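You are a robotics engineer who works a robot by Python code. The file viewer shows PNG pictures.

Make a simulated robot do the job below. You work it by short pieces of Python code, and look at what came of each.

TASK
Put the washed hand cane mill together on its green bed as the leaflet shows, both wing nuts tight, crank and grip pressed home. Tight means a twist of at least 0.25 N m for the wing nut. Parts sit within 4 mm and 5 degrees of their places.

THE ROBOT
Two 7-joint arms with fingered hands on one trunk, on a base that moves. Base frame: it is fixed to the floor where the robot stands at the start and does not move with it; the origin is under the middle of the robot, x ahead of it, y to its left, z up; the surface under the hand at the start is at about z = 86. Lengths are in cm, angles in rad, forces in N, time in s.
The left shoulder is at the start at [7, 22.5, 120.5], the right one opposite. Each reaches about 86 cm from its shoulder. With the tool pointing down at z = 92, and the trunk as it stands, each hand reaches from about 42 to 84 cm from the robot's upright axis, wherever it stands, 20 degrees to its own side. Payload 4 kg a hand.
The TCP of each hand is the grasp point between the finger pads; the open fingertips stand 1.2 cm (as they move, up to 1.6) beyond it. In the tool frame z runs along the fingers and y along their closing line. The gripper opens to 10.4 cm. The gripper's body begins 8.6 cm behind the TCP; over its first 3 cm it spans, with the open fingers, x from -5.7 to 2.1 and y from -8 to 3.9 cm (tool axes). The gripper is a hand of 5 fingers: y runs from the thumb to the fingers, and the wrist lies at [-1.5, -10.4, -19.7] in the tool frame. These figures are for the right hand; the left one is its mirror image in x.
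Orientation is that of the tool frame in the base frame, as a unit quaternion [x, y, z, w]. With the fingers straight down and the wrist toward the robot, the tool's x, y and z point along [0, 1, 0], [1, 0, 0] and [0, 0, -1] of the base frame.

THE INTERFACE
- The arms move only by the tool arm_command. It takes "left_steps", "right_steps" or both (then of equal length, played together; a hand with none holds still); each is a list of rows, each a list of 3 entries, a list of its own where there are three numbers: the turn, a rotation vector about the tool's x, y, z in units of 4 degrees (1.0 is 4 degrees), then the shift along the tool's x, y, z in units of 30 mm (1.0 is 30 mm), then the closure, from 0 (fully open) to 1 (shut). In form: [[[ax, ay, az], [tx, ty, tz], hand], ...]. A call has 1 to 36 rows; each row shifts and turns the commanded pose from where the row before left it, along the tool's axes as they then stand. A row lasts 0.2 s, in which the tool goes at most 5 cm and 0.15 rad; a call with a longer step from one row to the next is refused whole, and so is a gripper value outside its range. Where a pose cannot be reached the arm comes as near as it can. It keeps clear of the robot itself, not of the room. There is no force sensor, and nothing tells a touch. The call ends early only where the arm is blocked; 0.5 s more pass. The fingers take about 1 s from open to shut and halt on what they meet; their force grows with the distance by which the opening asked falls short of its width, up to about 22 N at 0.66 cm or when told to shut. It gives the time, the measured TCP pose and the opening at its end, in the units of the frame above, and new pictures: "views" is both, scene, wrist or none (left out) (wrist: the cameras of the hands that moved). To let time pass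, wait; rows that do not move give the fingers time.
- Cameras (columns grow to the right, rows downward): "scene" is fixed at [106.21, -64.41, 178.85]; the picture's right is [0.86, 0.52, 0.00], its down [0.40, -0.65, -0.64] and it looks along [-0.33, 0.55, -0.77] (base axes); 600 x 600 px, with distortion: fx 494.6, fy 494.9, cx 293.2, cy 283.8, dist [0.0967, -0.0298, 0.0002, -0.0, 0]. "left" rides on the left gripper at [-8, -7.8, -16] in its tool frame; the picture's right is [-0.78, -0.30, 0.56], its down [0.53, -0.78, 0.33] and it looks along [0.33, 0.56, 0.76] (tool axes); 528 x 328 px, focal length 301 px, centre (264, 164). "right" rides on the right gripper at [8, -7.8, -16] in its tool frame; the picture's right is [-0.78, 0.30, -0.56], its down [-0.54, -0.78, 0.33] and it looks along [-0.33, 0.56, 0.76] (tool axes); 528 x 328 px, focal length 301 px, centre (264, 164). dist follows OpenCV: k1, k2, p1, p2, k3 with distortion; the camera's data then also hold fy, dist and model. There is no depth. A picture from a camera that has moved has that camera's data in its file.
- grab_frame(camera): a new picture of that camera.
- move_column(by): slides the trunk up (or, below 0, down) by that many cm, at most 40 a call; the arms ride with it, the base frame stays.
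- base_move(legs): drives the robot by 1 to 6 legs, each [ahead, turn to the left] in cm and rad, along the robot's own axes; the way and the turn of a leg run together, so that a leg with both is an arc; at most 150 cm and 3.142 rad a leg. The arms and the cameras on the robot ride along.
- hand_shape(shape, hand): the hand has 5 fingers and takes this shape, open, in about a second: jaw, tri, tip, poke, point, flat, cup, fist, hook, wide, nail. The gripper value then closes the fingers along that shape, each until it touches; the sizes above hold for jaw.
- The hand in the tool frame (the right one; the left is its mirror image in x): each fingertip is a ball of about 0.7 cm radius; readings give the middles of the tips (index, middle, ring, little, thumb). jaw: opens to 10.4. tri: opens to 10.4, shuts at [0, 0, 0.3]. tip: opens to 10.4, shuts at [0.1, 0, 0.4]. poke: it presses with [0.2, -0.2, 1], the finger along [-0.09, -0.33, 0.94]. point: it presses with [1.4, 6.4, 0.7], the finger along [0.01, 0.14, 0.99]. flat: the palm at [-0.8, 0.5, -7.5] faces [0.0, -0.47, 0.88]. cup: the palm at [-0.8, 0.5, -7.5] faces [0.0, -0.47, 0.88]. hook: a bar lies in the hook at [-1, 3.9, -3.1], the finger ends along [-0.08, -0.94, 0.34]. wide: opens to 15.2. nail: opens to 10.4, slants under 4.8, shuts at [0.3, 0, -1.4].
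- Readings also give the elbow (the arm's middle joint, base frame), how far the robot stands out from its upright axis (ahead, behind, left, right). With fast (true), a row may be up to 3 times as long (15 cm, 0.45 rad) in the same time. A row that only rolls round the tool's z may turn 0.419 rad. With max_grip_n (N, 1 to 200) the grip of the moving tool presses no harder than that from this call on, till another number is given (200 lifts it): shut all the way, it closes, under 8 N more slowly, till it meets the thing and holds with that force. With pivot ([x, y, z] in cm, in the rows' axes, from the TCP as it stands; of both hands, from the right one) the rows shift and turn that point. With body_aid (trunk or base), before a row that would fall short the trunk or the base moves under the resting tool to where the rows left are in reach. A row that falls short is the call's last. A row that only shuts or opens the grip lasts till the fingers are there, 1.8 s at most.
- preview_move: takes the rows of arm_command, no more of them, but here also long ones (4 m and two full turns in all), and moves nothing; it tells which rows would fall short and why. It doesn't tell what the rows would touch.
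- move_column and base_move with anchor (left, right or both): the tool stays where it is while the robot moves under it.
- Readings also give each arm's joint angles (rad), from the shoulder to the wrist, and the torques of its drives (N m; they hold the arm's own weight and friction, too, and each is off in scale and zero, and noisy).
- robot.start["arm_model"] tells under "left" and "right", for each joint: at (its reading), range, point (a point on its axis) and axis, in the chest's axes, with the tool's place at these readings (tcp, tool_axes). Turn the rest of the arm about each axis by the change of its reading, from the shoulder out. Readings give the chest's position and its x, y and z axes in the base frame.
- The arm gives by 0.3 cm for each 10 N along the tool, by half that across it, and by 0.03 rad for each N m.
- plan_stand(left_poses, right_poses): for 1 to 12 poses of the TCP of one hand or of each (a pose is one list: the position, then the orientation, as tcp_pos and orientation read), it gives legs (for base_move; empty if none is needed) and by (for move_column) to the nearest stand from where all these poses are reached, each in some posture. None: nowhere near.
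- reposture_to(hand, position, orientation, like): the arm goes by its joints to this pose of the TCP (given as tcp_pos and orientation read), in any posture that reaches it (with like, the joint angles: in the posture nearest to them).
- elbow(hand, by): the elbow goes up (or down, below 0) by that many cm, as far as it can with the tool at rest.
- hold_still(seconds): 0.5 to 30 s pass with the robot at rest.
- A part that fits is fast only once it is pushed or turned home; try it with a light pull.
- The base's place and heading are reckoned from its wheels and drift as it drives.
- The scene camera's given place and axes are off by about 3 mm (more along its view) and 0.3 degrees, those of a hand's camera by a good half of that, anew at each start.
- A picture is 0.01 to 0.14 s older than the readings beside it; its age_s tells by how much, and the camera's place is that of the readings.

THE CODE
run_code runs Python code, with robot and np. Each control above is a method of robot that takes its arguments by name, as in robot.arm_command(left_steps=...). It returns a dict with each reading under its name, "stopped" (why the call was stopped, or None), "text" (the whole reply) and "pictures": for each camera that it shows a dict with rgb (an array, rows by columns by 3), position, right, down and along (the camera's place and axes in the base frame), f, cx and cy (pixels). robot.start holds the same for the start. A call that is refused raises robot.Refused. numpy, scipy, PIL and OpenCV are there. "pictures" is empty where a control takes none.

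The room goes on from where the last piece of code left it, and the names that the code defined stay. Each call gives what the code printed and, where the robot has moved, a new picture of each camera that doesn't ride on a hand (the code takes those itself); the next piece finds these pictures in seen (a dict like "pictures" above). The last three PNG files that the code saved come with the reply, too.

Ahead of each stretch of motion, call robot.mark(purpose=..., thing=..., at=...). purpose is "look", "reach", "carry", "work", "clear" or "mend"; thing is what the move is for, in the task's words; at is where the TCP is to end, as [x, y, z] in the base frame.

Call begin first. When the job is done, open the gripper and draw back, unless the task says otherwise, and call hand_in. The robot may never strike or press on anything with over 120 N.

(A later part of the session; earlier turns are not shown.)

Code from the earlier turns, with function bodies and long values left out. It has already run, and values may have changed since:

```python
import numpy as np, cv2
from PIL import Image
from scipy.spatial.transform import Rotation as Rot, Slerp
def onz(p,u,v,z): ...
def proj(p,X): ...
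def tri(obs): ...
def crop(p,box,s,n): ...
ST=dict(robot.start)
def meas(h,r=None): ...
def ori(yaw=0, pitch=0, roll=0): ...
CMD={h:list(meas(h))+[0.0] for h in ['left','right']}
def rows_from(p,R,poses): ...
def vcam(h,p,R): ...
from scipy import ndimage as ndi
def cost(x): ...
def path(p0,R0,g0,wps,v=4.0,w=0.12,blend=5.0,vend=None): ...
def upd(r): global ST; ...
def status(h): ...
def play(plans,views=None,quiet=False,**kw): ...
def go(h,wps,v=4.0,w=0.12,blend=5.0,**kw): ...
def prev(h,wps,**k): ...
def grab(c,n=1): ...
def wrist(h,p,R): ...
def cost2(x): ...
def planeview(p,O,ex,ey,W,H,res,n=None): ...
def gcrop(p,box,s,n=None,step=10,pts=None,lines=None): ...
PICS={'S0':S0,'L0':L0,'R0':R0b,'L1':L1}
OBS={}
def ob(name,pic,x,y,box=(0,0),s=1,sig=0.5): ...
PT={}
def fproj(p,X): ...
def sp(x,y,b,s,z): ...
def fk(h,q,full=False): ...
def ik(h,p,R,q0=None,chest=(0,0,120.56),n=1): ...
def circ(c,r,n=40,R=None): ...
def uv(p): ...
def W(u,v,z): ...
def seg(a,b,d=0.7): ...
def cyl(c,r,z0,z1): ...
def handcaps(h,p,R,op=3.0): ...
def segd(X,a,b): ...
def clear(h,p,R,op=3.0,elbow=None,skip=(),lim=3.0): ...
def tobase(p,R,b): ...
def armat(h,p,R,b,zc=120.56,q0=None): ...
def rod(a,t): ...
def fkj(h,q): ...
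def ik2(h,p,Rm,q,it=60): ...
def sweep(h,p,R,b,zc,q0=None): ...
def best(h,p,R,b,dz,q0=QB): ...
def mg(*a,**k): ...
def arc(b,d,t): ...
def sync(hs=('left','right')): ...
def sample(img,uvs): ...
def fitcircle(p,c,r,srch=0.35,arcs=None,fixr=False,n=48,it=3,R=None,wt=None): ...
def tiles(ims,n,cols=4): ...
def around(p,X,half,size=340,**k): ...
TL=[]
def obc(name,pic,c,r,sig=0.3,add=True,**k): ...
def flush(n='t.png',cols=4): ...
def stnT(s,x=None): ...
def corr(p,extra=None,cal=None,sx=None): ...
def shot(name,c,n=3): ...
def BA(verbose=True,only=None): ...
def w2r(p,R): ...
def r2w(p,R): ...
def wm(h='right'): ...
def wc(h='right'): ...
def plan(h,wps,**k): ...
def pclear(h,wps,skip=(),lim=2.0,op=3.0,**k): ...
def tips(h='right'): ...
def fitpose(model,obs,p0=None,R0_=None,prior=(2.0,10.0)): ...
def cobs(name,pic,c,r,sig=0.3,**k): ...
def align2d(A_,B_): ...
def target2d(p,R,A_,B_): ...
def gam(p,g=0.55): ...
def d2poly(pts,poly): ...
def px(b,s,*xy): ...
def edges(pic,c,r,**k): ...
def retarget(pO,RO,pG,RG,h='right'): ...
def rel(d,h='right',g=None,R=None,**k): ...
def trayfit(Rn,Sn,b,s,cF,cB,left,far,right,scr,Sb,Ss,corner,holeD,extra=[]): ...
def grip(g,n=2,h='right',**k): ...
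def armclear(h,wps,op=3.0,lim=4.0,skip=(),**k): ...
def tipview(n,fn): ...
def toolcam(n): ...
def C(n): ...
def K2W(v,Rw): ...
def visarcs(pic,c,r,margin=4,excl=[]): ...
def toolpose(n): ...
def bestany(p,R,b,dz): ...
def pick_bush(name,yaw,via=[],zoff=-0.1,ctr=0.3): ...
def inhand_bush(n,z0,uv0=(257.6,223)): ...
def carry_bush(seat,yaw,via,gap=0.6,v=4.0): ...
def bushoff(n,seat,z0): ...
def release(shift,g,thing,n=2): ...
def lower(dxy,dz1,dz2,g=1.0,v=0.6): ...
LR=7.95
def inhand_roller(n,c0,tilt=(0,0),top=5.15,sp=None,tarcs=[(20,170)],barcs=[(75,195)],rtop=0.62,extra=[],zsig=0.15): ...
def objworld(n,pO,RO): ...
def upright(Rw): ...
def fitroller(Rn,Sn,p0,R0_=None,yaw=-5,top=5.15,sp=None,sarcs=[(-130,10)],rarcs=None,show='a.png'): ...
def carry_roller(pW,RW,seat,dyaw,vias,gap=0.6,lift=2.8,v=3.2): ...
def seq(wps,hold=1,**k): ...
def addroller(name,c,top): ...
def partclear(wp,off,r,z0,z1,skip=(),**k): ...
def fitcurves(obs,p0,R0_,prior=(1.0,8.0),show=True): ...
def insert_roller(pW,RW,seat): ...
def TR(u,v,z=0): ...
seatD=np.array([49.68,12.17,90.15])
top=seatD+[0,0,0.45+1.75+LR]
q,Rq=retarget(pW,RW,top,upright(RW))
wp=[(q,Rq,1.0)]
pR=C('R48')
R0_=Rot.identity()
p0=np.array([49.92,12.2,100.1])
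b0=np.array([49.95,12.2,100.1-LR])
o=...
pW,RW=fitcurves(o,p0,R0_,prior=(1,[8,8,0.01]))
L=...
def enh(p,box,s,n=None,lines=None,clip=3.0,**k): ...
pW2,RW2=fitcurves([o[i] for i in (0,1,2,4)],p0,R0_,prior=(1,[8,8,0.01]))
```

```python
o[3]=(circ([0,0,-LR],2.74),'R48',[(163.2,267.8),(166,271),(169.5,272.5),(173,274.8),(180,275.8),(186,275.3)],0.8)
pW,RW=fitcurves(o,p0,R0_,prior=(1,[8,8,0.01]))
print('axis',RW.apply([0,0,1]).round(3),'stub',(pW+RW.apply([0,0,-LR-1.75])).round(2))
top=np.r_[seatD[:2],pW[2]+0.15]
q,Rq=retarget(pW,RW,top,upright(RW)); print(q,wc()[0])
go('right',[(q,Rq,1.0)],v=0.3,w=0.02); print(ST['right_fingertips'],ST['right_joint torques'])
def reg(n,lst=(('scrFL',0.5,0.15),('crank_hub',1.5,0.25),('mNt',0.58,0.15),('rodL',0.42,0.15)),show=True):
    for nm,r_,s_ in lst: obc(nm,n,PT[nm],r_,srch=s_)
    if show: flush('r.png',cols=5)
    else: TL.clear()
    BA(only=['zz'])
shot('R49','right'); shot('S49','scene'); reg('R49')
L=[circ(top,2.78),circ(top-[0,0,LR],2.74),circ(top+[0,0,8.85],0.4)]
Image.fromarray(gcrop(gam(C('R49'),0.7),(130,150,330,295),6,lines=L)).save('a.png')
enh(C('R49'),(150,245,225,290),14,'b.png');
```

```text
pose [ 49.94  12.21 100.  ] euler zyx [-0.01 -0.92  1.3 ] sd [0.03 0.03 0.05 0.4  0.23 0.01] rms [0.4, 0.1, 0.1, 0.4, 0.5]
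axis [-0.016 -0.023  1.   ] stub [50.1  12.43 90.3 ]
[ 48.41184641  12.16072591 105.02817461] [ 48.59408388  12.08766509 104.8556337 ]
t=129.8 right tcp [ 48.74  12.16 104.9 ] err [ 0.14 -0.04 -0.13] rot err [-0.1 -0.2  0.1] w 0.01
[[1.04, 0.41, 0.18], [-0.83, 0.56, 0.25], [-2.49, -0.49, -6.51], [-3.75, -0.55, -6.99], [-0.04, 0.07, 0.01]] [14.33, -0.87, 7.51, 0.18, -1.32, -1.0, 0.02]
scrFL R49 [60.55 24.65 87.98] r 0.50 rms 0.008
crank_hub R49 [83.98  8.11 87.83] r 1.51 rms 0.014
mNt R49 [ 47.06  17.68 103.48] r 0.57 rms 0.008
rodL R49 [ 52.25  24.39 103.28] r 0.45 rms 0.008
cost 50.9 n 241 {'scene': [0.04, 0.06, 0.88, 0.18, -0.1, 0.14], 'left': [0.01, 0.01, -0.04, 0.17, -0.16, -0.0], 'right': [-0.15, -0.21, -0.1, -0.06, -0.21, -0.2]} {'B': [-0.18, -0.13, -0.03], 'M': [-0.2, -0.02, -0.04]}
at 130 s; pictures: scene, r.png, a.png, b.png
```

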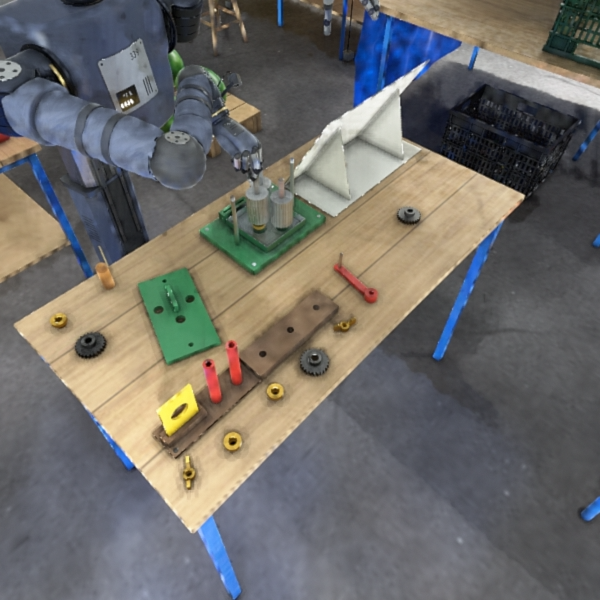

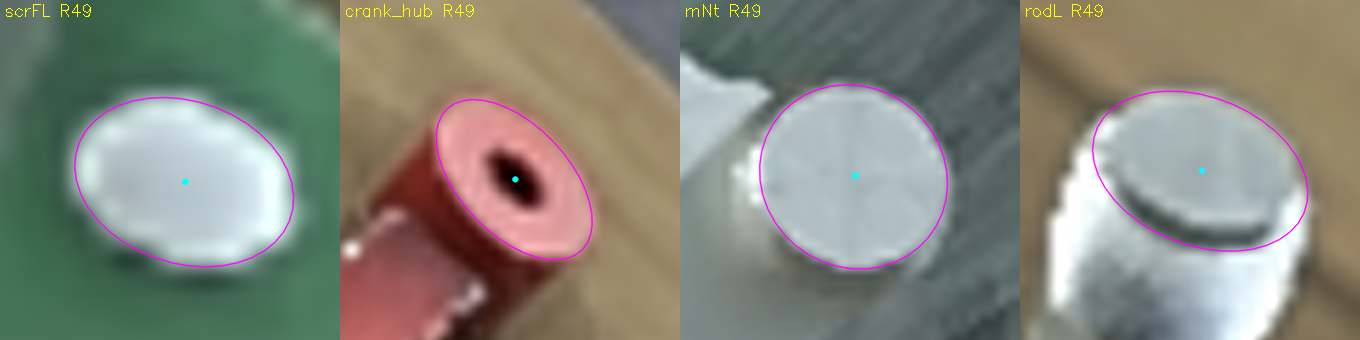

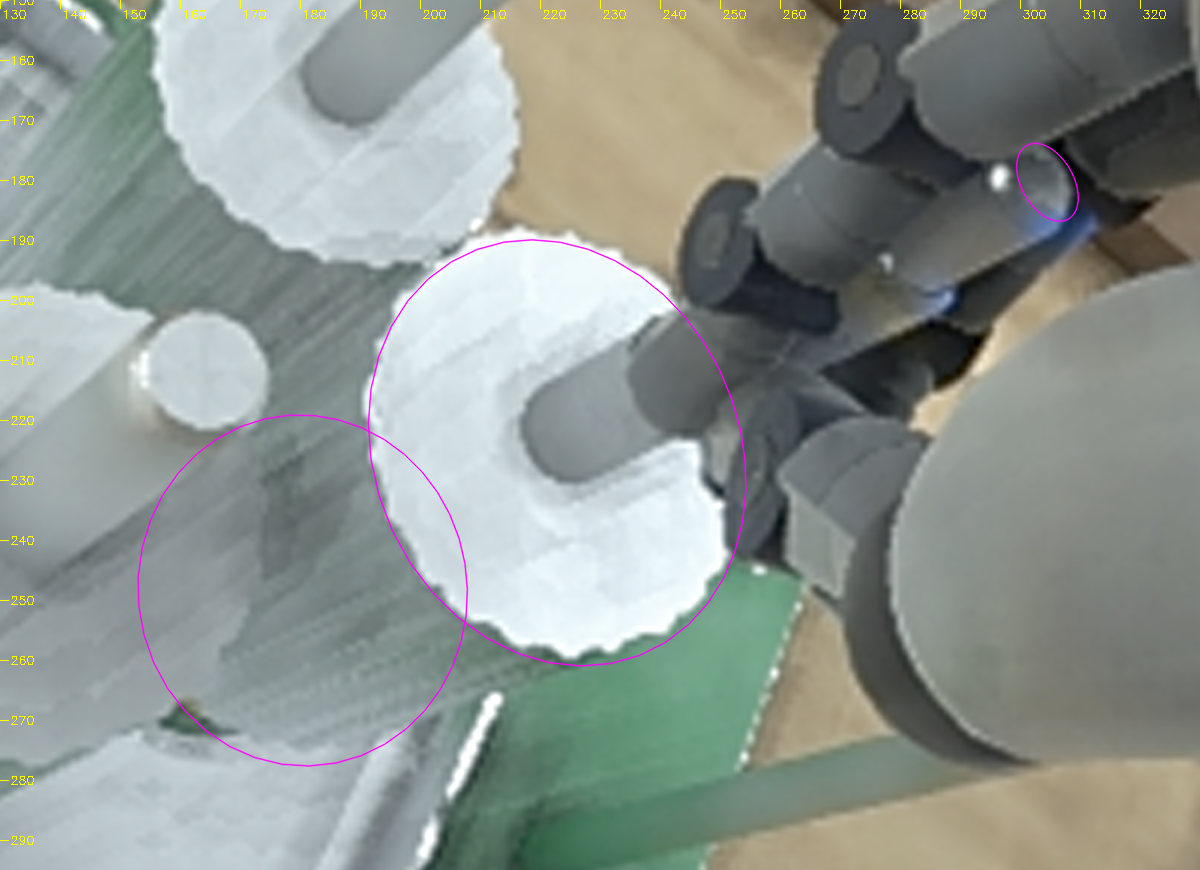

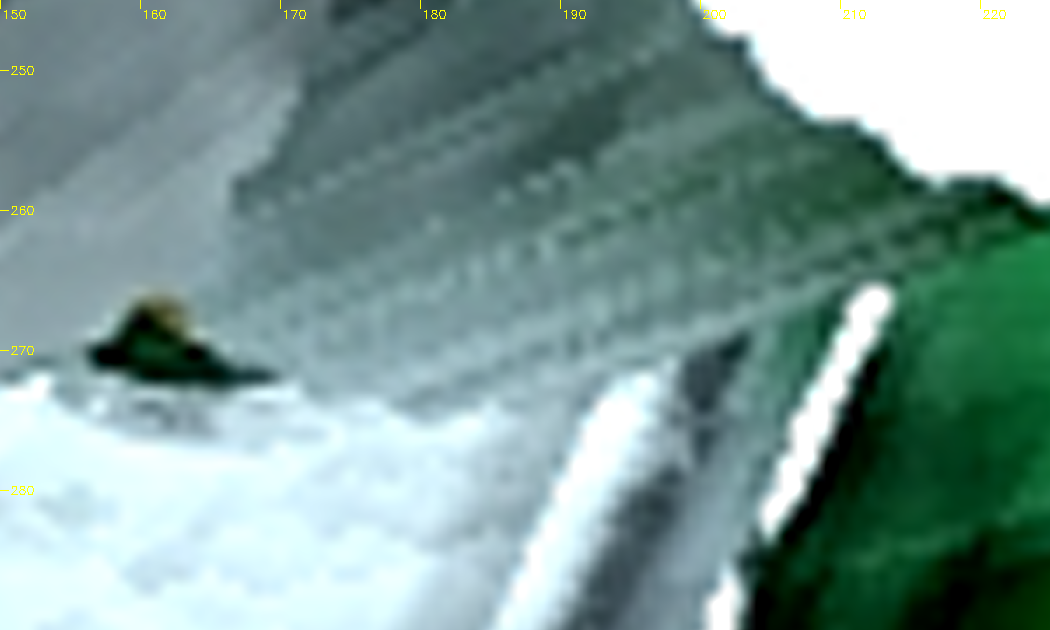

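```python
p0=np.array([49.83,12.2,100.1]); b0=np.array([49.9,12.2,100.1-LR])
o=[(circ([0,0,0],2.78),'R49',edges('R49',p0,2.78,srch=0.2,arcs=[(20,250)],fixr=True),1.0),
   (circ([0,0,0],2.78),'S49',edges('S49',p0,2.78,srch=0.2,arcs=[(-140,10)],fixr=True),1.0),
   (circ([0,0,-LR],2.78),'S49',edges('S49',b0,2.78,srch=0.3,arcs=[(-110,-20)],fixr=True),1.2),
   (circ([0,0,-LR],2.74),'R49',[(163.2,267.4),(166,270.2),(169.5,271.6),(173,273.6),(180,275.0),(186,274.6)],0.8),
   (np.array([0,0,8.85]),'R49',[(304.2,179.8)],1.0)]
pW,RW=fitcurves(o,p0,Rot.identity(),prior=(1,[8,8,0.01])); flush()
print('axis',RW.apply([0,0,1]).round(3),'stub',(pW+RW.apply([0,0,-LR-1.75])).round(2),'seat',seatD)
```

```text
R49 [ 49.84  12.19 100.1 ] r 2.78
S49 [ 49.83  12.11 100.1 ] r 2.78
S49 [49.98 12.12 92.15] r 2.78
pose [ 49.86  12.16 100.06] euler zyx [-0.   -0.59  0.14] sd [0.02 0.02 0.05 0.39 0.22 0.01] rms [0.4, 0.1, 0.1, 0.3, 0.2]
axis [-0.01  -0.002  1.   ] stub [49.96 12.19 90.36] seat [49.68 12.17 90.15]
at 130 s; pictures: t.png
```

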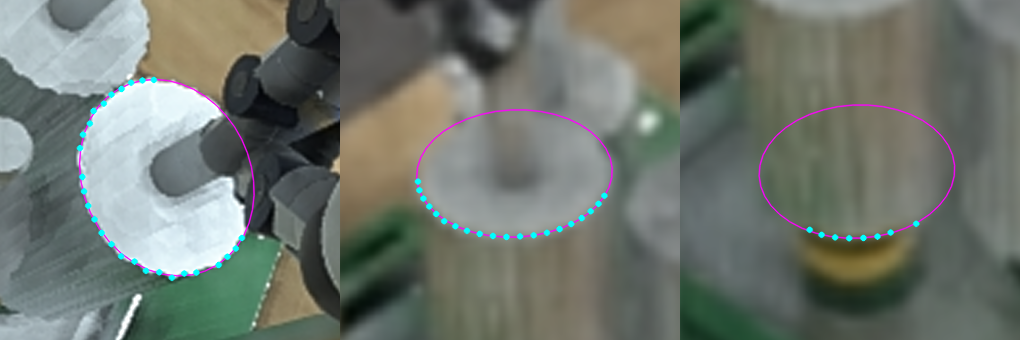

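```python
robot.mark(purpose='carry',thing='drive roller',at=[48.2,12.15,103.0])
pc,Rc_=wc(); t0=np.array(ST['right_joint torques'])
q=pc+[-0.25,-0.01,0]
seq([(q,Rc_,1.0),(q-[0,0,0.95],Rc_,1.0)],v=0.5); print((np.array(ST['right_joint torques'])-t0).round(2),ST['right_fingertips'])
shot('R50','right'); shot('S50','scene')
top=np.r_[seatD[:2],99.1]
L=[circ(top,2.78),circ(top-[0,0,LR],2.74),circ(top+[0,0,8.85],0.4)]
Image.fromarray(gcrop(gam(C('R50'),0.7),(130,150,330,295),6,lines=L)).save('a.png')
Image.fromarray(around(gam(C('S50'),0.7),top-[0,0,3],10,size=800,lines=L)).save('b.png')
```

```text
t=130.9 right tcp [ 48.47  12.09 104.07] err [ 0.12 -0.1  -0.01] rot err [-0.3 -0.2 -0.1] w 0.01
[-0.1   0.76  0.46  0.41 -0.14  0.06  0.05] [[1.04, 0.41, 0.18], [-0.83, 0.56, 0.25], [-2.49, -0.49, -6.51], [-3.75, -0.55, -6.99], [-0.04, 0.07, 0.01]]
at 131 s; pictures: scene, a.png, b.png
```

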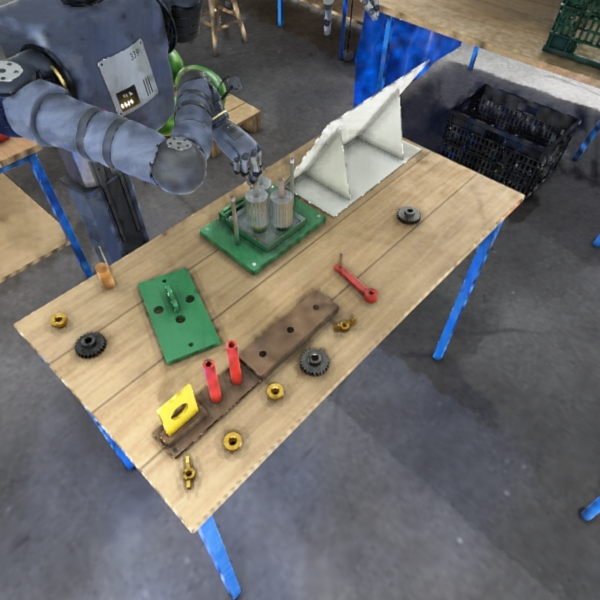

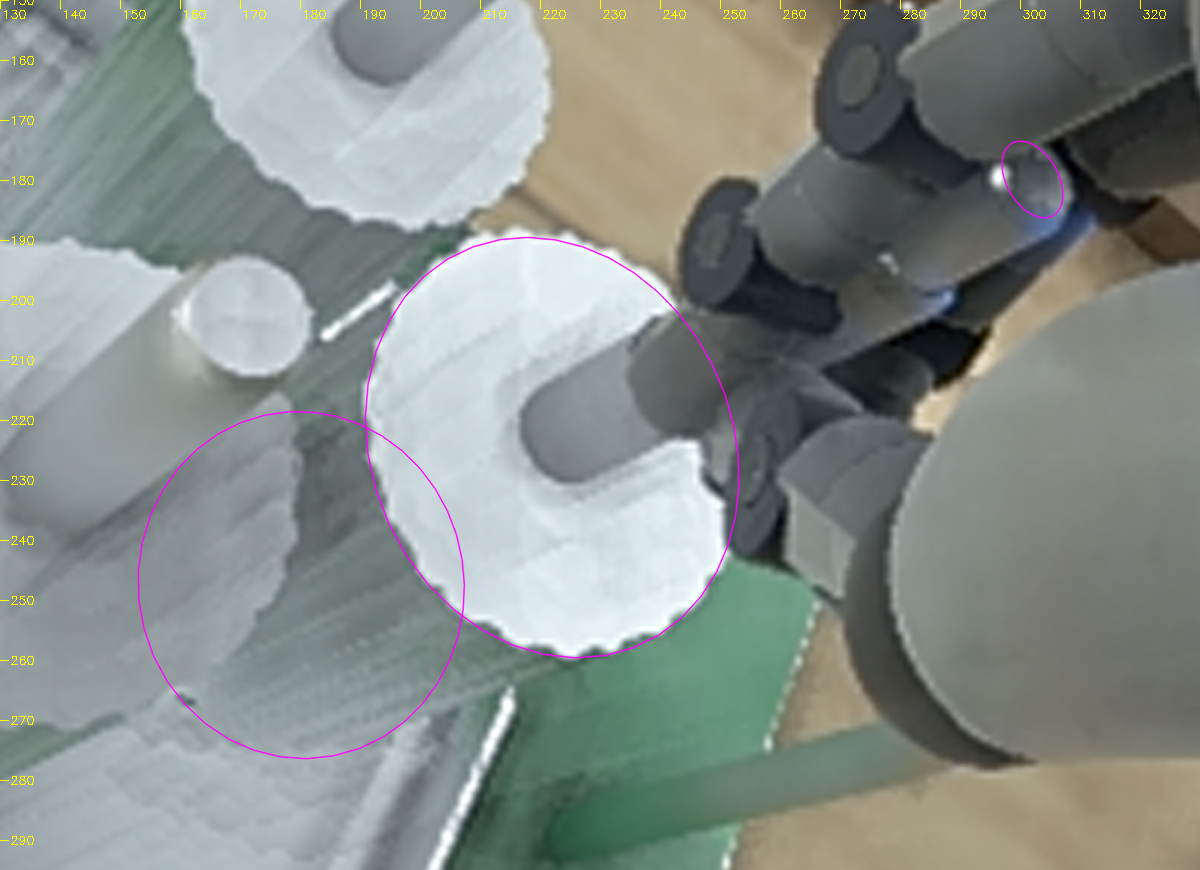

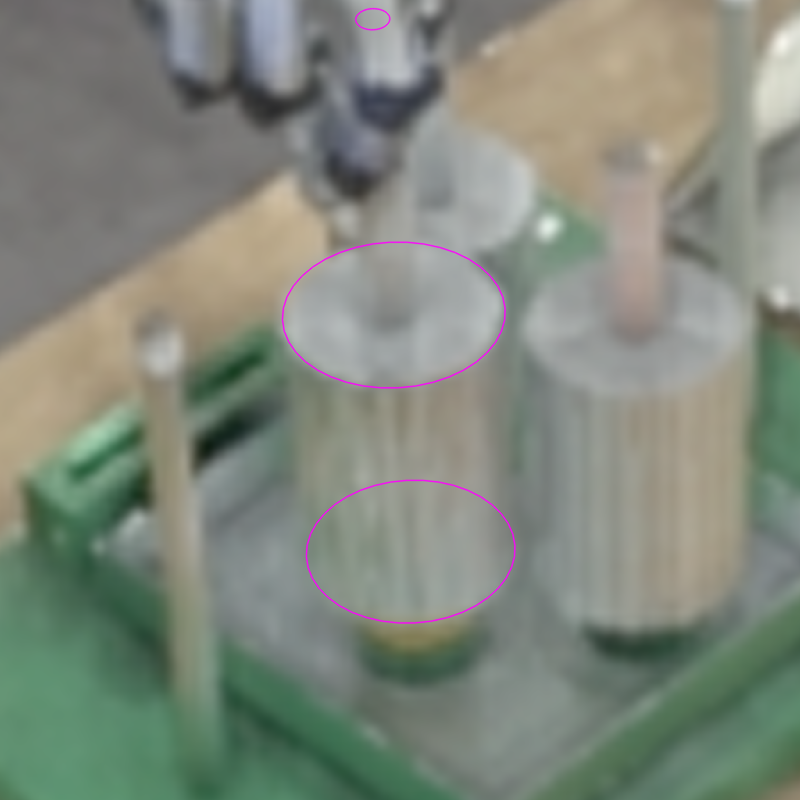

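```python
t0=np.array(ST['right_joint torques'])
rel([0,0,-1.25],v=0.6); print((np.array(ST['right_joint torques'])-t0).round(2),ST['right_fingertips'])
shot('R51','right'); shot('S51','scene')
top=np.r_[seatD[:2],98.13]
L=[circ(top,2.78),circ(top-[0,0,LR],2.74),circ(top+[0,0,8.85],0.4)]
Image.fromarray(gcrop(gam(C('R51'),0.7),(130,150,330,295),6,lines=L)).save('a.png')
Image.fromarray(around(gam(C('S51'),0.7),top-[0,0,3],10,size=800,lines=L)).save('b.png')
```

```text
t=131.9 right tcp [ 48.44  12.2  103.07] err [0.09 0.01 0.24] rot err [-0.2 -0.3 -0. ] w 0.02
[-2.41 -0.81 -2.38  0.32  1.    0.59 -0.05] [[1.07, 0.33, 0.17], [-0.83, 0.56, 0.25], [-2.49, -0.49, -6.51], [-3.75, -0.55, -6.99], [-0.04, 0.07, 0.01]]
at 132 s; pictures: scene, a.png, b.png
```

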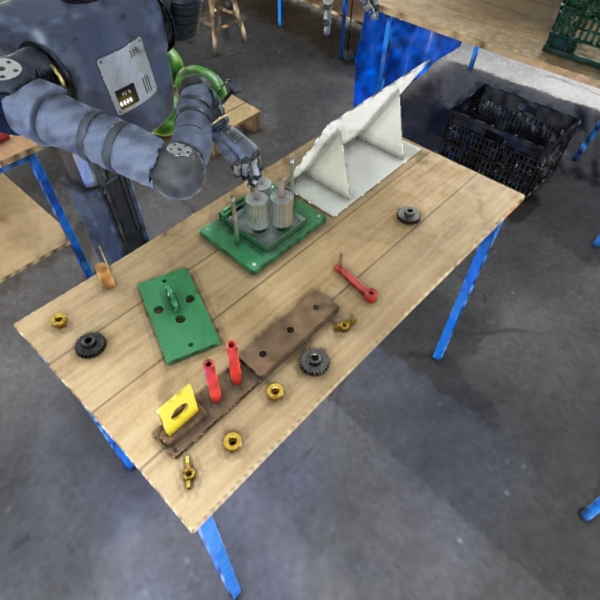

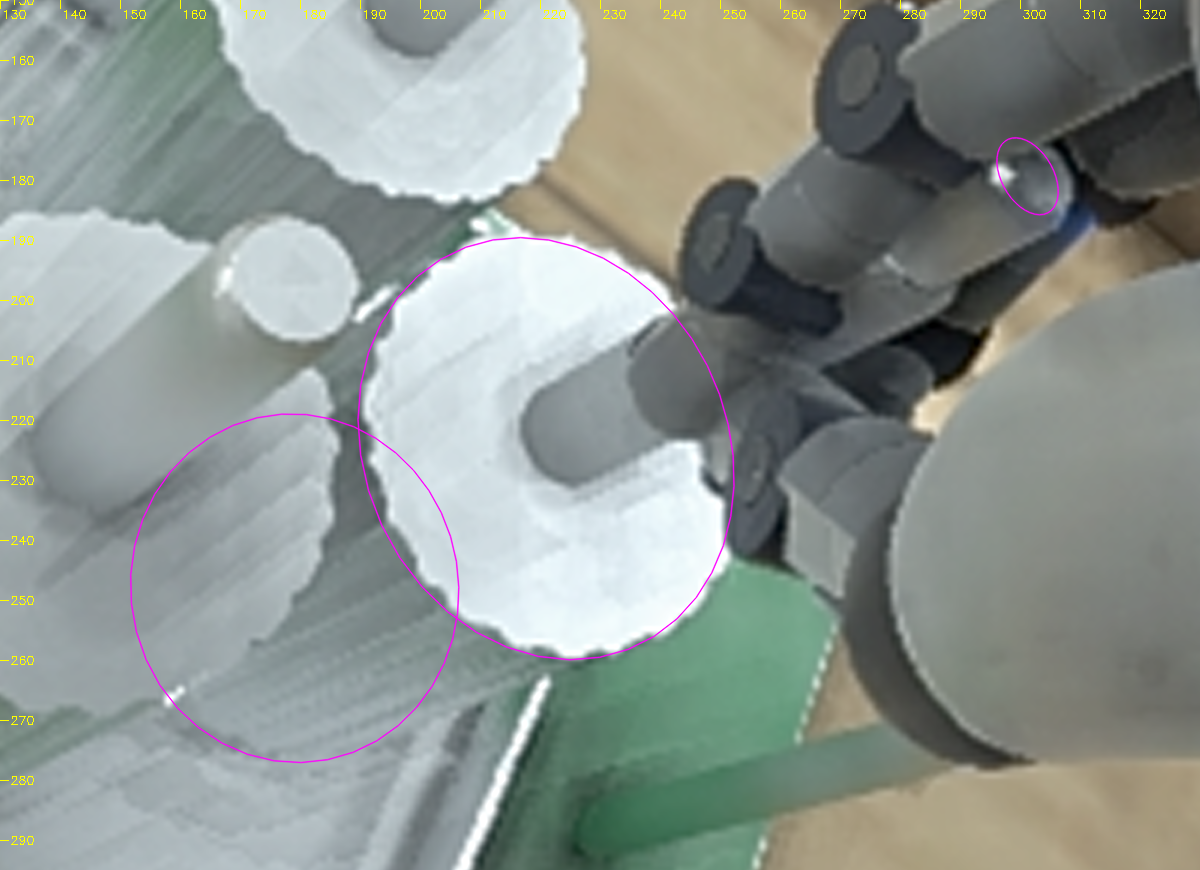

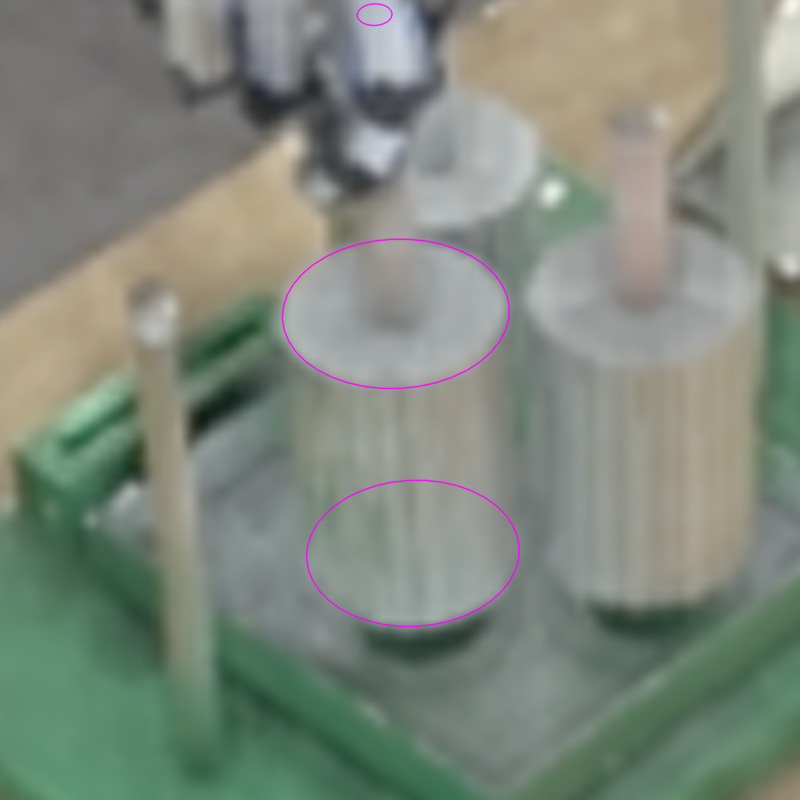

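```python
pc,Rc_=wc(); robot.mark(purpose='clear',thing='drive roller',at=[float(x) for x in pc+[1.2,0,7]])
c0=CMD['right']; c1=w2r(pc+[0,0,0.15],Rc_)
play({'right':[(c1[0],c1[1],g) for g in (0.92,0.84,0.74,0.64,0.6)]}); print(ST['right_fingertips'])
shot('R52','right'); shot('S52','scene')
Image.fromarray(gcrop(gam(C('R52'),0.7),(130,150,330,295),6,lines=L)).save('a.png')
print(OBS['gear2'].keys(), OBS.get('gear3',{}).keys())
for k in PICS:
    if k[0] in 'RL':
        p=C(k)
        for nm,X in [('g1',np.array([37.8,-35.5,88.27])),('g2',PT['gear2']),('g3',PT['gear3'])]:
            d=X-p['position']
            if d@p['along']>5:
                u,v=fproj(p,X)[0]
                if 10<u<518 and 10<v<318 and np.linalg.norm(d)<42: print(k,nm,int(u),int(v),int(np.linalg.norm(d))); TL.append(around(p,X,5,size=300)); cv2.putText(TL[-1],k+nm,(5,20),0,0.6,(255,255,0),1)
flush(cols=6)
```

```text
t=134.1 right tcp [ 48.19  12.27 102.69] err [-0.16  0.08 -0.29] rot err [0.4 0.3 0.4] w 4.33
[[0.89, 2.8, 0.42], [-0.99, 3.26, 0.4], [-2.47, -0.72, -5.47], [-3.56, -0.8, -6.23], [-0.07, -2.9, 0.3]]
dict_keys(['R2', 'S0', 'R37']) dict_keys(['R39', 'S0', 'L0'])
R28 g2 305 227 35
R29 g2 304 228 35
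R30 g2 287 232 38
R31 g2 283 236 38
R32 g2 299 236 37
R33 g2 298 238 37
R34 g2 295 239 37
R37 g2 253 141 31
R38 g2 253 141 31
R41 g2 252 190 33
R42 g2 244 192 34
R43 g2 244 192 34
R44 g2 233 199 36
at 134 s; pictures: scene, a.png, t.png
```

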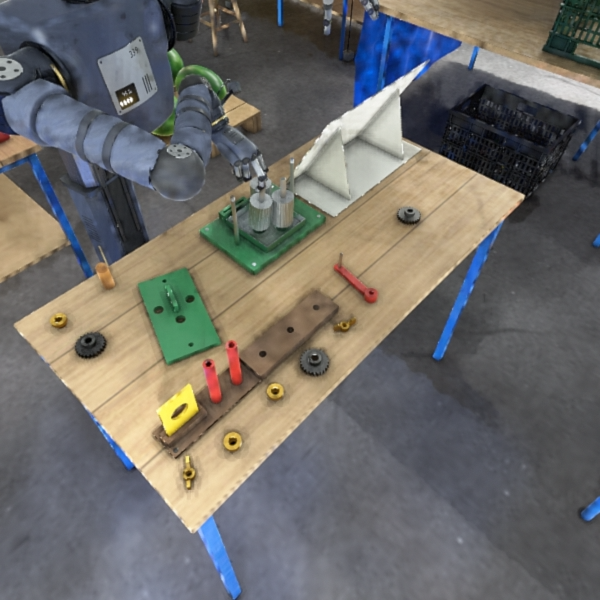

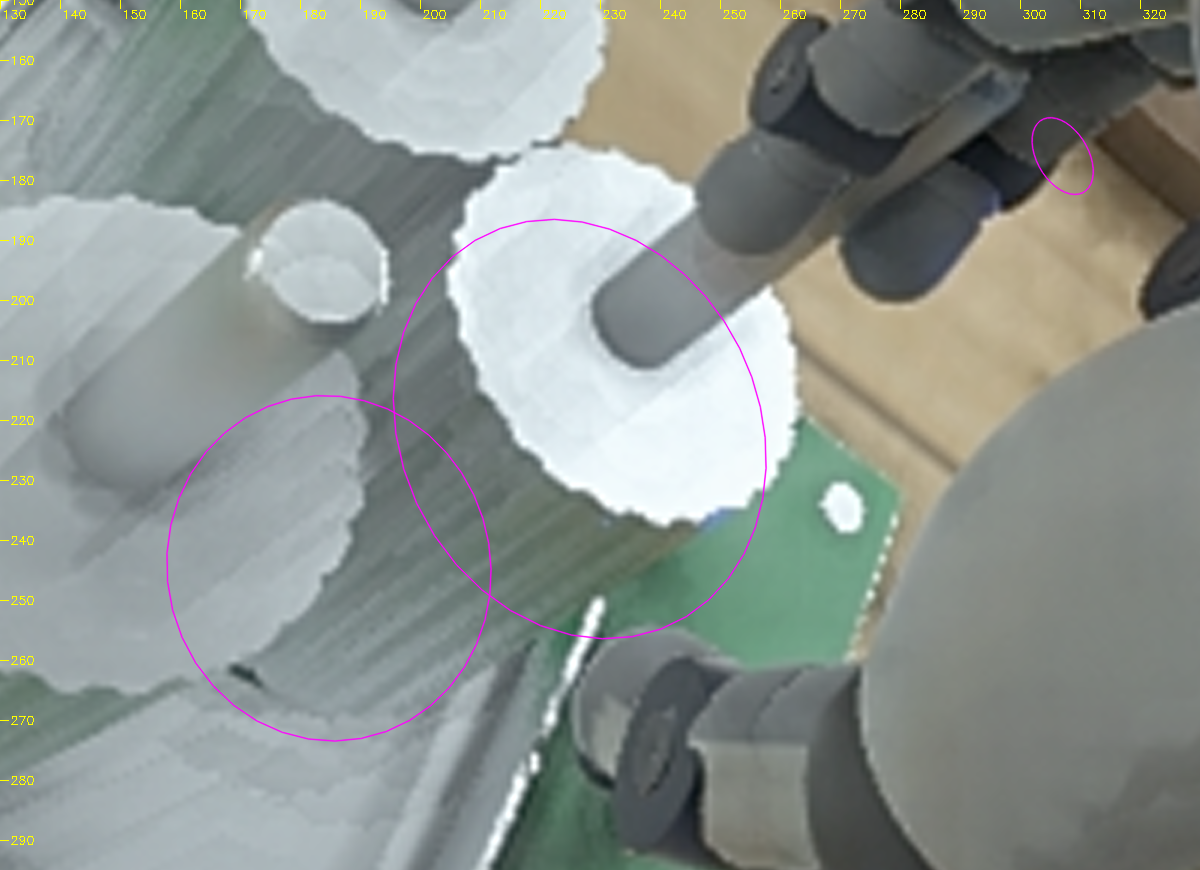

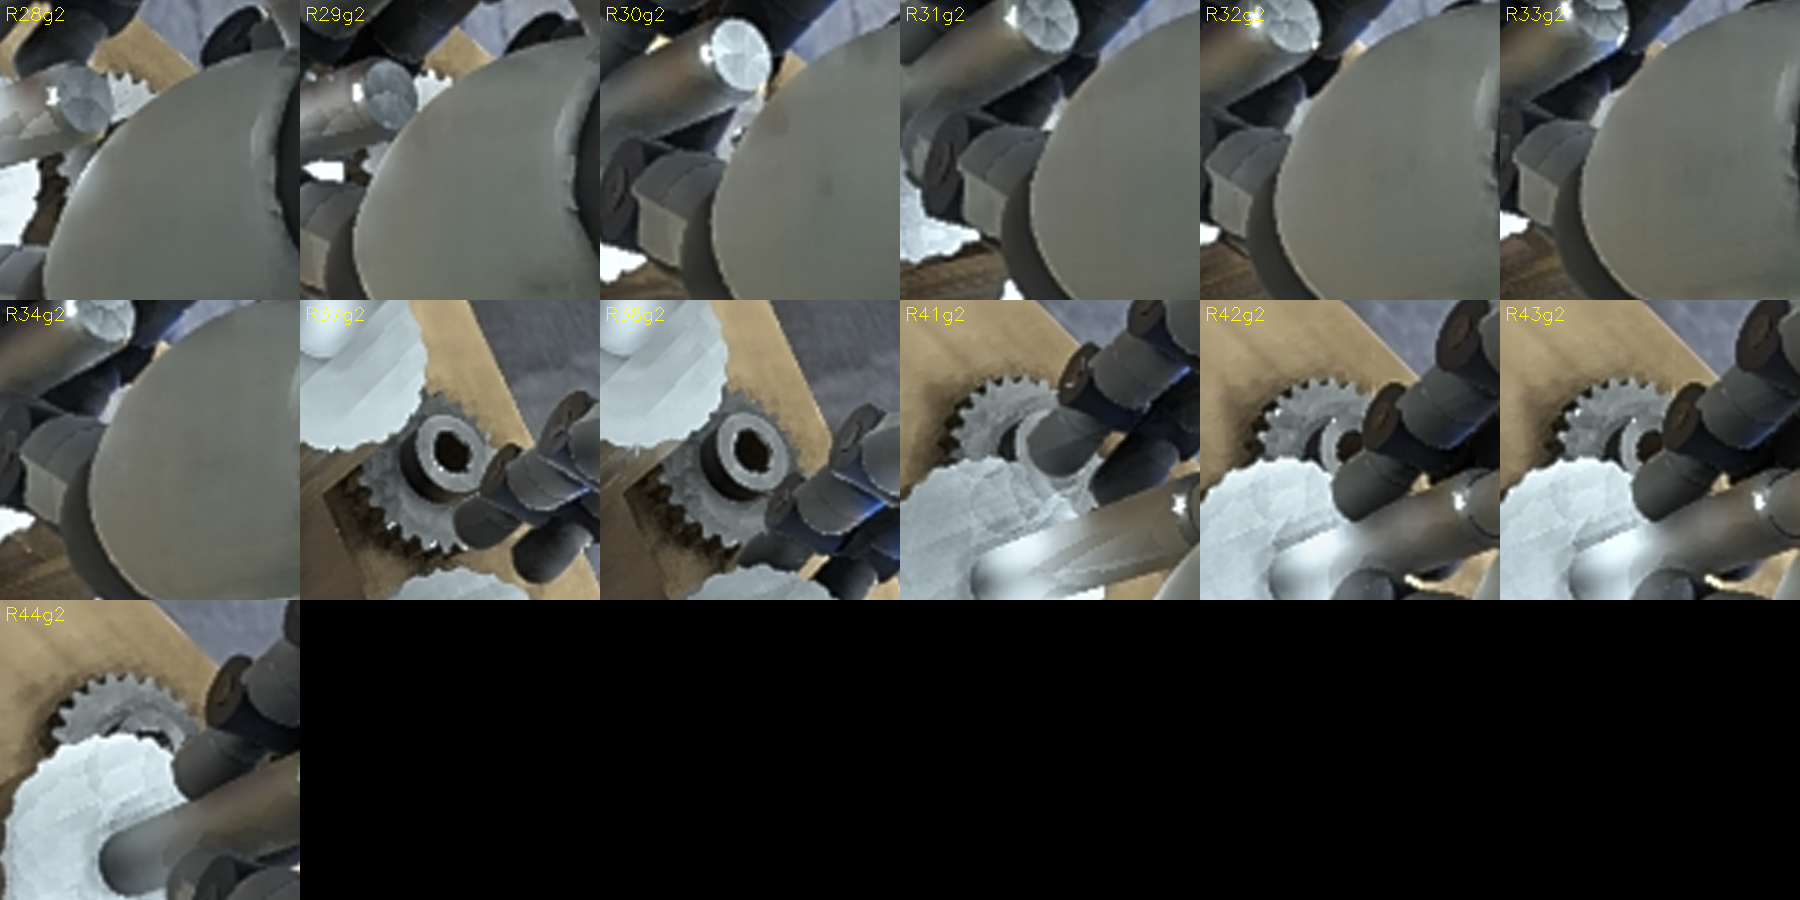

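```python
reg('R52',lst=(('scrFL',0.5,0.15),('crank_hub',1.5,0.25),('mNt',0.58,0.15),('rodL',0.42,0.15),('scrFR',0.5,0.15)))
top=np.r_[seatD[:2],98.13]
L=[circ(top,2.78),circ(top-[0,0,LR],2.74),circ(top+[0,0,8.85],0.4)]
Image.fromarray(around(gam(C('S52'),0.7),top-[0,0,1],11,size=900,lines=L)).save('b.png')
Image.fromarray(gcrop(gam(C('R52'),0.7),(190,110,360,250),7)).save('a.png')
print(ST['right_joint torques'])
```

```text
scrFL R52 [60.68 24.59 87.97] r 0.51 rms 0.012
crank_hub R52 [84.17  7.99 87.82] r 1.47 rms 0.012
mNt R52 [ 47.21  17.6  103.45] r 0.58 rms 0.009
rodL R52 [ 52.42  24.36 103.24] r 0.46 rms 0.014
scrFR R52 [55.61  1.11 87.96] r 0.52 rms 0.007
cost 52.4 n 251 {'scene': [0.04, 0.05, 0.88, 0.18, -0.09, 0.14], 'left': [0.01, -0.0, -0.05, 0.18, -0.16, -0.0], 'right': [-0.14, -0.21, -0.11, -0.06, -0.2, -0.2]} {'B': [-0.18, -0.14, -0.03], 'M': [-0.2, -0.03, -0.02]}
[13.3, 1.47, 6.28, 0.13, -0.97, -1.48, -0.21]
at 134 s; pictures: r.png, b.png, a.png
```

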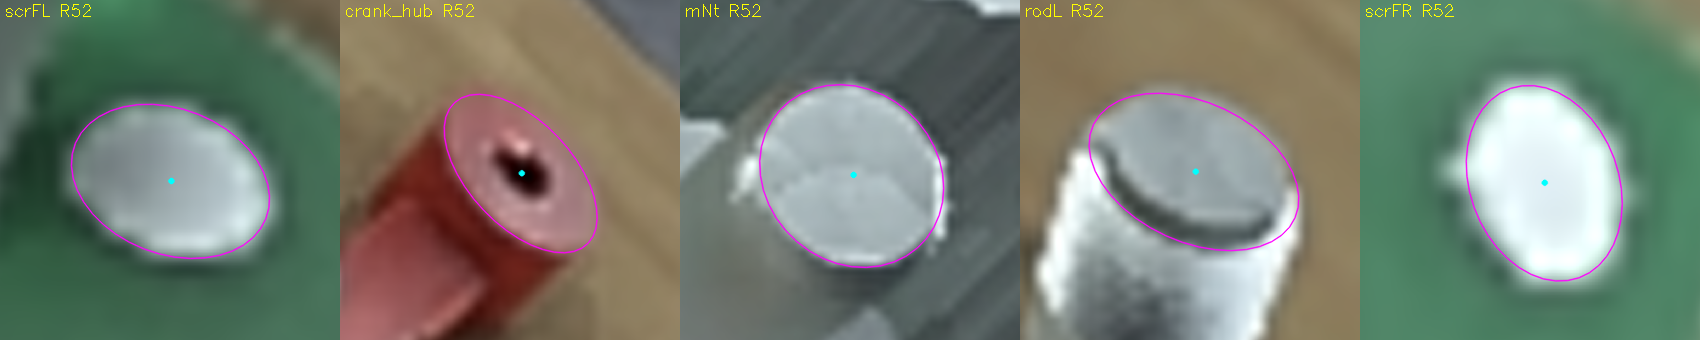

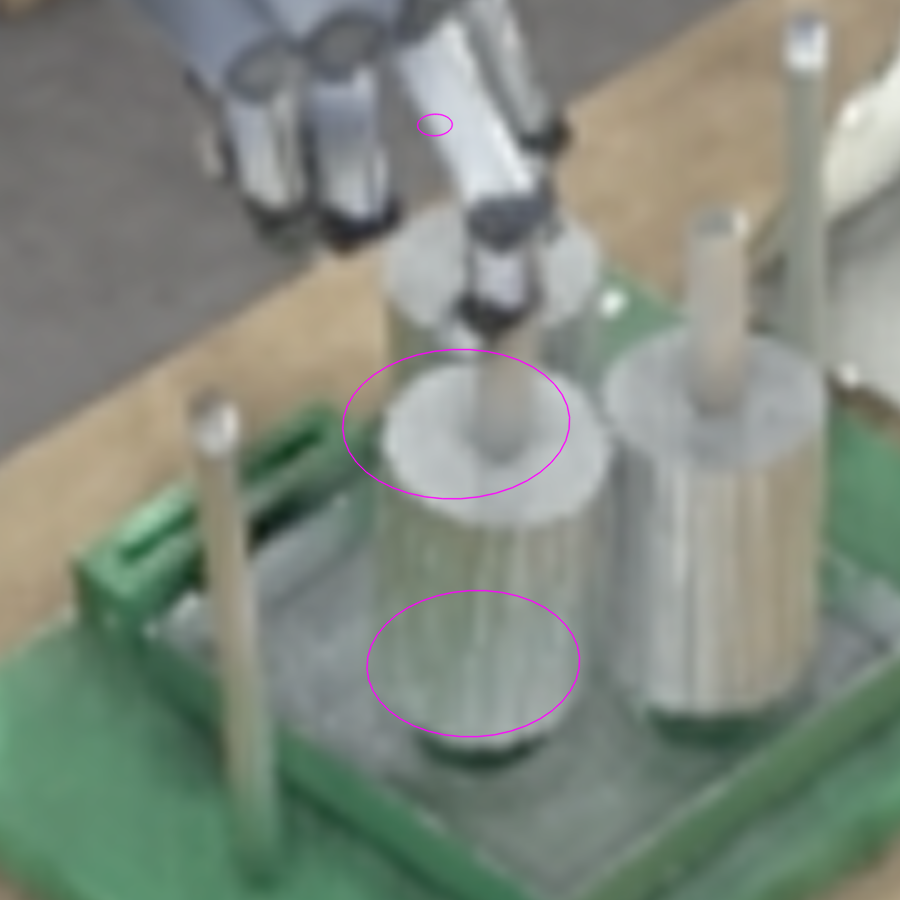

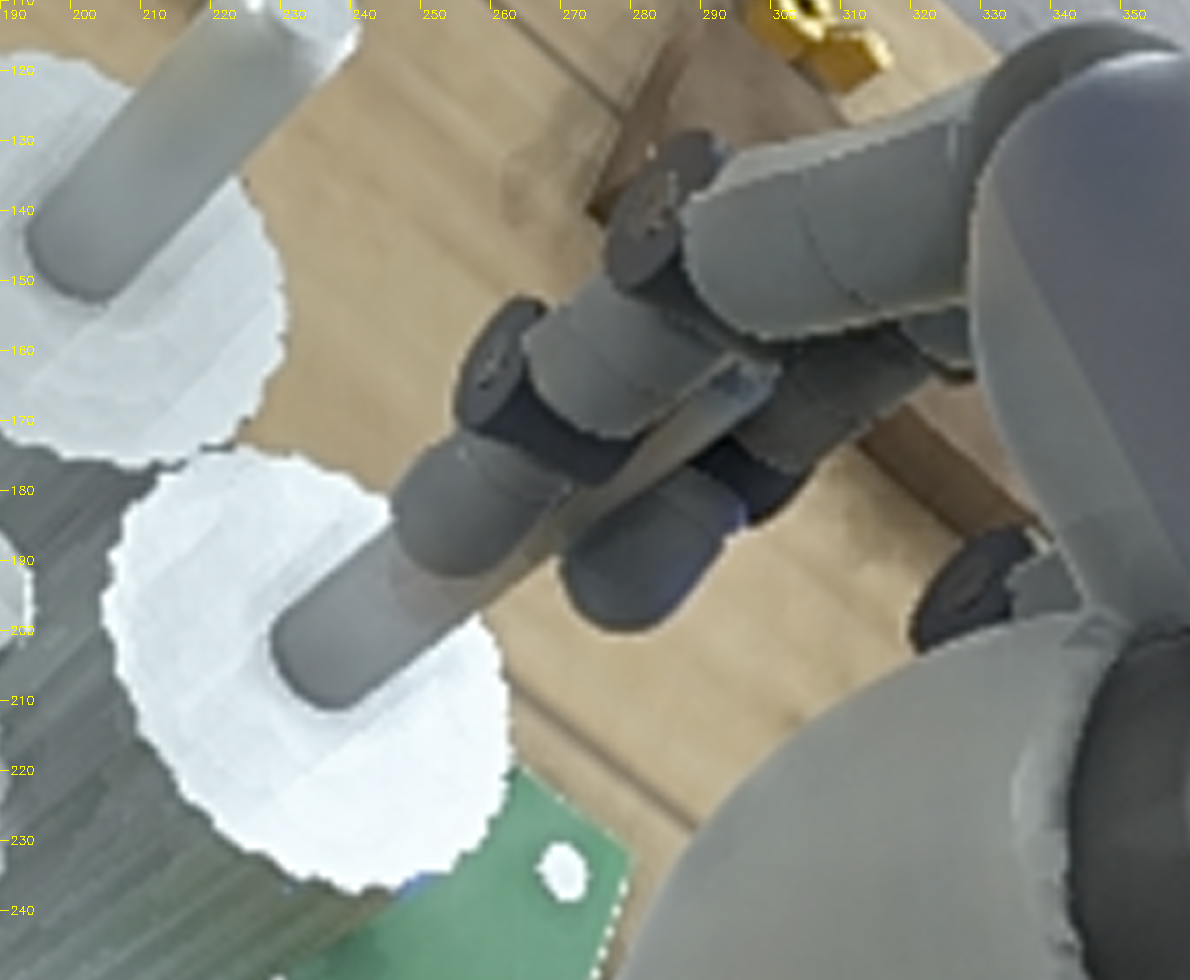

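```python
pR=C('R52')
R0_=Rot.from_rotvec(np.radians(8)*np.array([0.2,0.98,0]))
p0=np.r_[seatD[:2],90.3]+R0_.apply([0,0,LR]); print(p0,fproj(pR,p0))
def tiltedges(pic,c,r,R,arcs,srch=0.3,n=48):
    p=C(pic); a=np.concatenate([np.radians(np.linspace(a0,a1,max(3,int(n*abs(a1-a0)/360)))) for a0,a1 in arcs])
    D=R.apply(np.c_[np.cos(a),np.sin(a),0*a]); t=np.linspace(-srch,srch,41); X=c+D[:,None]*(r+t)[None,:,None]
    uvs=fproj(p,X.reshape(-1,3)).reshape(len(a),-1,2); col=sample(p['rgb'],uvs)
    g=np.linalg.norm(ndi.gaussian_filter1d(col,1.5,axis=1,order=1),axis=-1)*np.exp(-0.5*(t/srch)**2); j=g[:,1:-1].argmax(1)+1
    return uvs[np.arange(len(a)),j]
pW,RW=p0,R0_
for it in range(3):
    o=[(circ([0,0,0],2.78),'R52',tiltedges('R52',pW,2.78,RW,[(20,270)],srch=0.5 if it==0 else 0.25),1.0),
       (circ([0,0,0],2.78),'S52',tiltedges('S52',pW,2.78,RW,[(-170,10)],srch=0.5 if it==0 else 0.25),1.0),
       (circ([0,0,-LR],2.78),'S52',tiltedges('S52',pW+RW.apply([0,0,-LR]),2.78,RW,[(-100,-30)],srch=0.3),1.2),
       (np.array([0,0,8.85]),'R52',[(297,164)],2.0)]
    pW,RW=fitcurves(o,pW,RW,prior=(1,[8,8,0.01]))
a=RW.apply([0,0,1]); print('axis',a.round(3),'stub',(pW+RW.apply([0,0,-LR-1.75])).round(2),'top',(pW+8.85*a).round(2))
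L=[circ(pW,2.78,R=RW),circ(pW+RW.apply([0,0,-LR]),2.78,R=RW),circ(pW+RW.apply([0,0,8.85]),0.4,R=RW),circ(pW+RW.apply([0,0,6.9]),0.65,R=RW),circ(pW+RW.apply([0,0,0]),0.68,R=RW)]
pk,Rk=toolpose('R52'); Rt=wm()[1]; print(pk,wm()[0],wc()[0])
TP=[pk+Rt.apply(t) for t in np.array(ST['right_fingertips'])[[0,1,4]]]
for nm,X in zip(['idx','mid','thumb'],TP):
    d=X-pW; d-=a*(d@a); print(nm,X.round(2),Rt.inv().apply(d).round(2),np.linalg.norm(d).round(2))
for h_ in (0,4,6.9,8.85): print(h_,Rt.inv().apply(pW+h_*a-pk).round(2))
Image.fromarray(gcrop(gam(C('R52'),0.7),(150,110,360,290),6,lines=L,pts=np.array(TP))).save('a.png')
Image.fromarray(around(gam(C('S52'),0.7),top-[0,0,1],11,size=900,lines=L,pts=np.array(TP))).save('b.png')
shot('L52','left'); Image.fromarray(C('L52')['rgb']).resize((1056,656)).save('c.png')
```

```text
[50.76429622 11.94871506 98.17260025] [[234.33311879 207.88498227]]
pose [51.1  11.94 98.28] euler zyx [-0.1   6.71 -0.04] sd [0.03 0.03 0.05 0.92 1.13 0.01] rms [0.5, 0.2, 0.4, 9.0]
pose [51.12 11.93 98.26] euler zyx [-0.09  6.62  0.06] sd [0.03 0.03 0.05 0.85 1.05 0.01] rms [0.5, 0.1, 0.3, 8.9]
pose [51.12 11.93 98.25] euler zyx [-0.08  6.55  0.08] sd [0.03 0.03 0.05 0.85 1.06 0.01] rms [0.5, 0.1, 0.3, 8.9]
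axis [ 0.114 -0.002  0.993] stub [50.02 11.95 88.61] top [ 52.13  11.92 107.04]
[ 47.93882323  12.24947837 102.8288126 ] [ 47.98952423  12.22021047 102.69      ] [ 48.15140074  12.14041591 102.97817461]
idx [ 50.84  12.86 102.71] [ 0.86 -0.85 -0.19] 1.23
mid [ 51.11  10.95 102.79] [-1.02 -0.42 -0.1 ] 1.11
thumb [ 45.09  12.45 102.21] [-0.1  -6.3  -1.43] 6.46
0 [0.02 2.68 4.9 ]
4 [0.03 3.57 1.  ]
6.9 [ 0.04  4.21 -1.83]
8.85 [ 0.04  4.64 -3.73]
at 134 s; pictures: a.png, b.png, c.png
```

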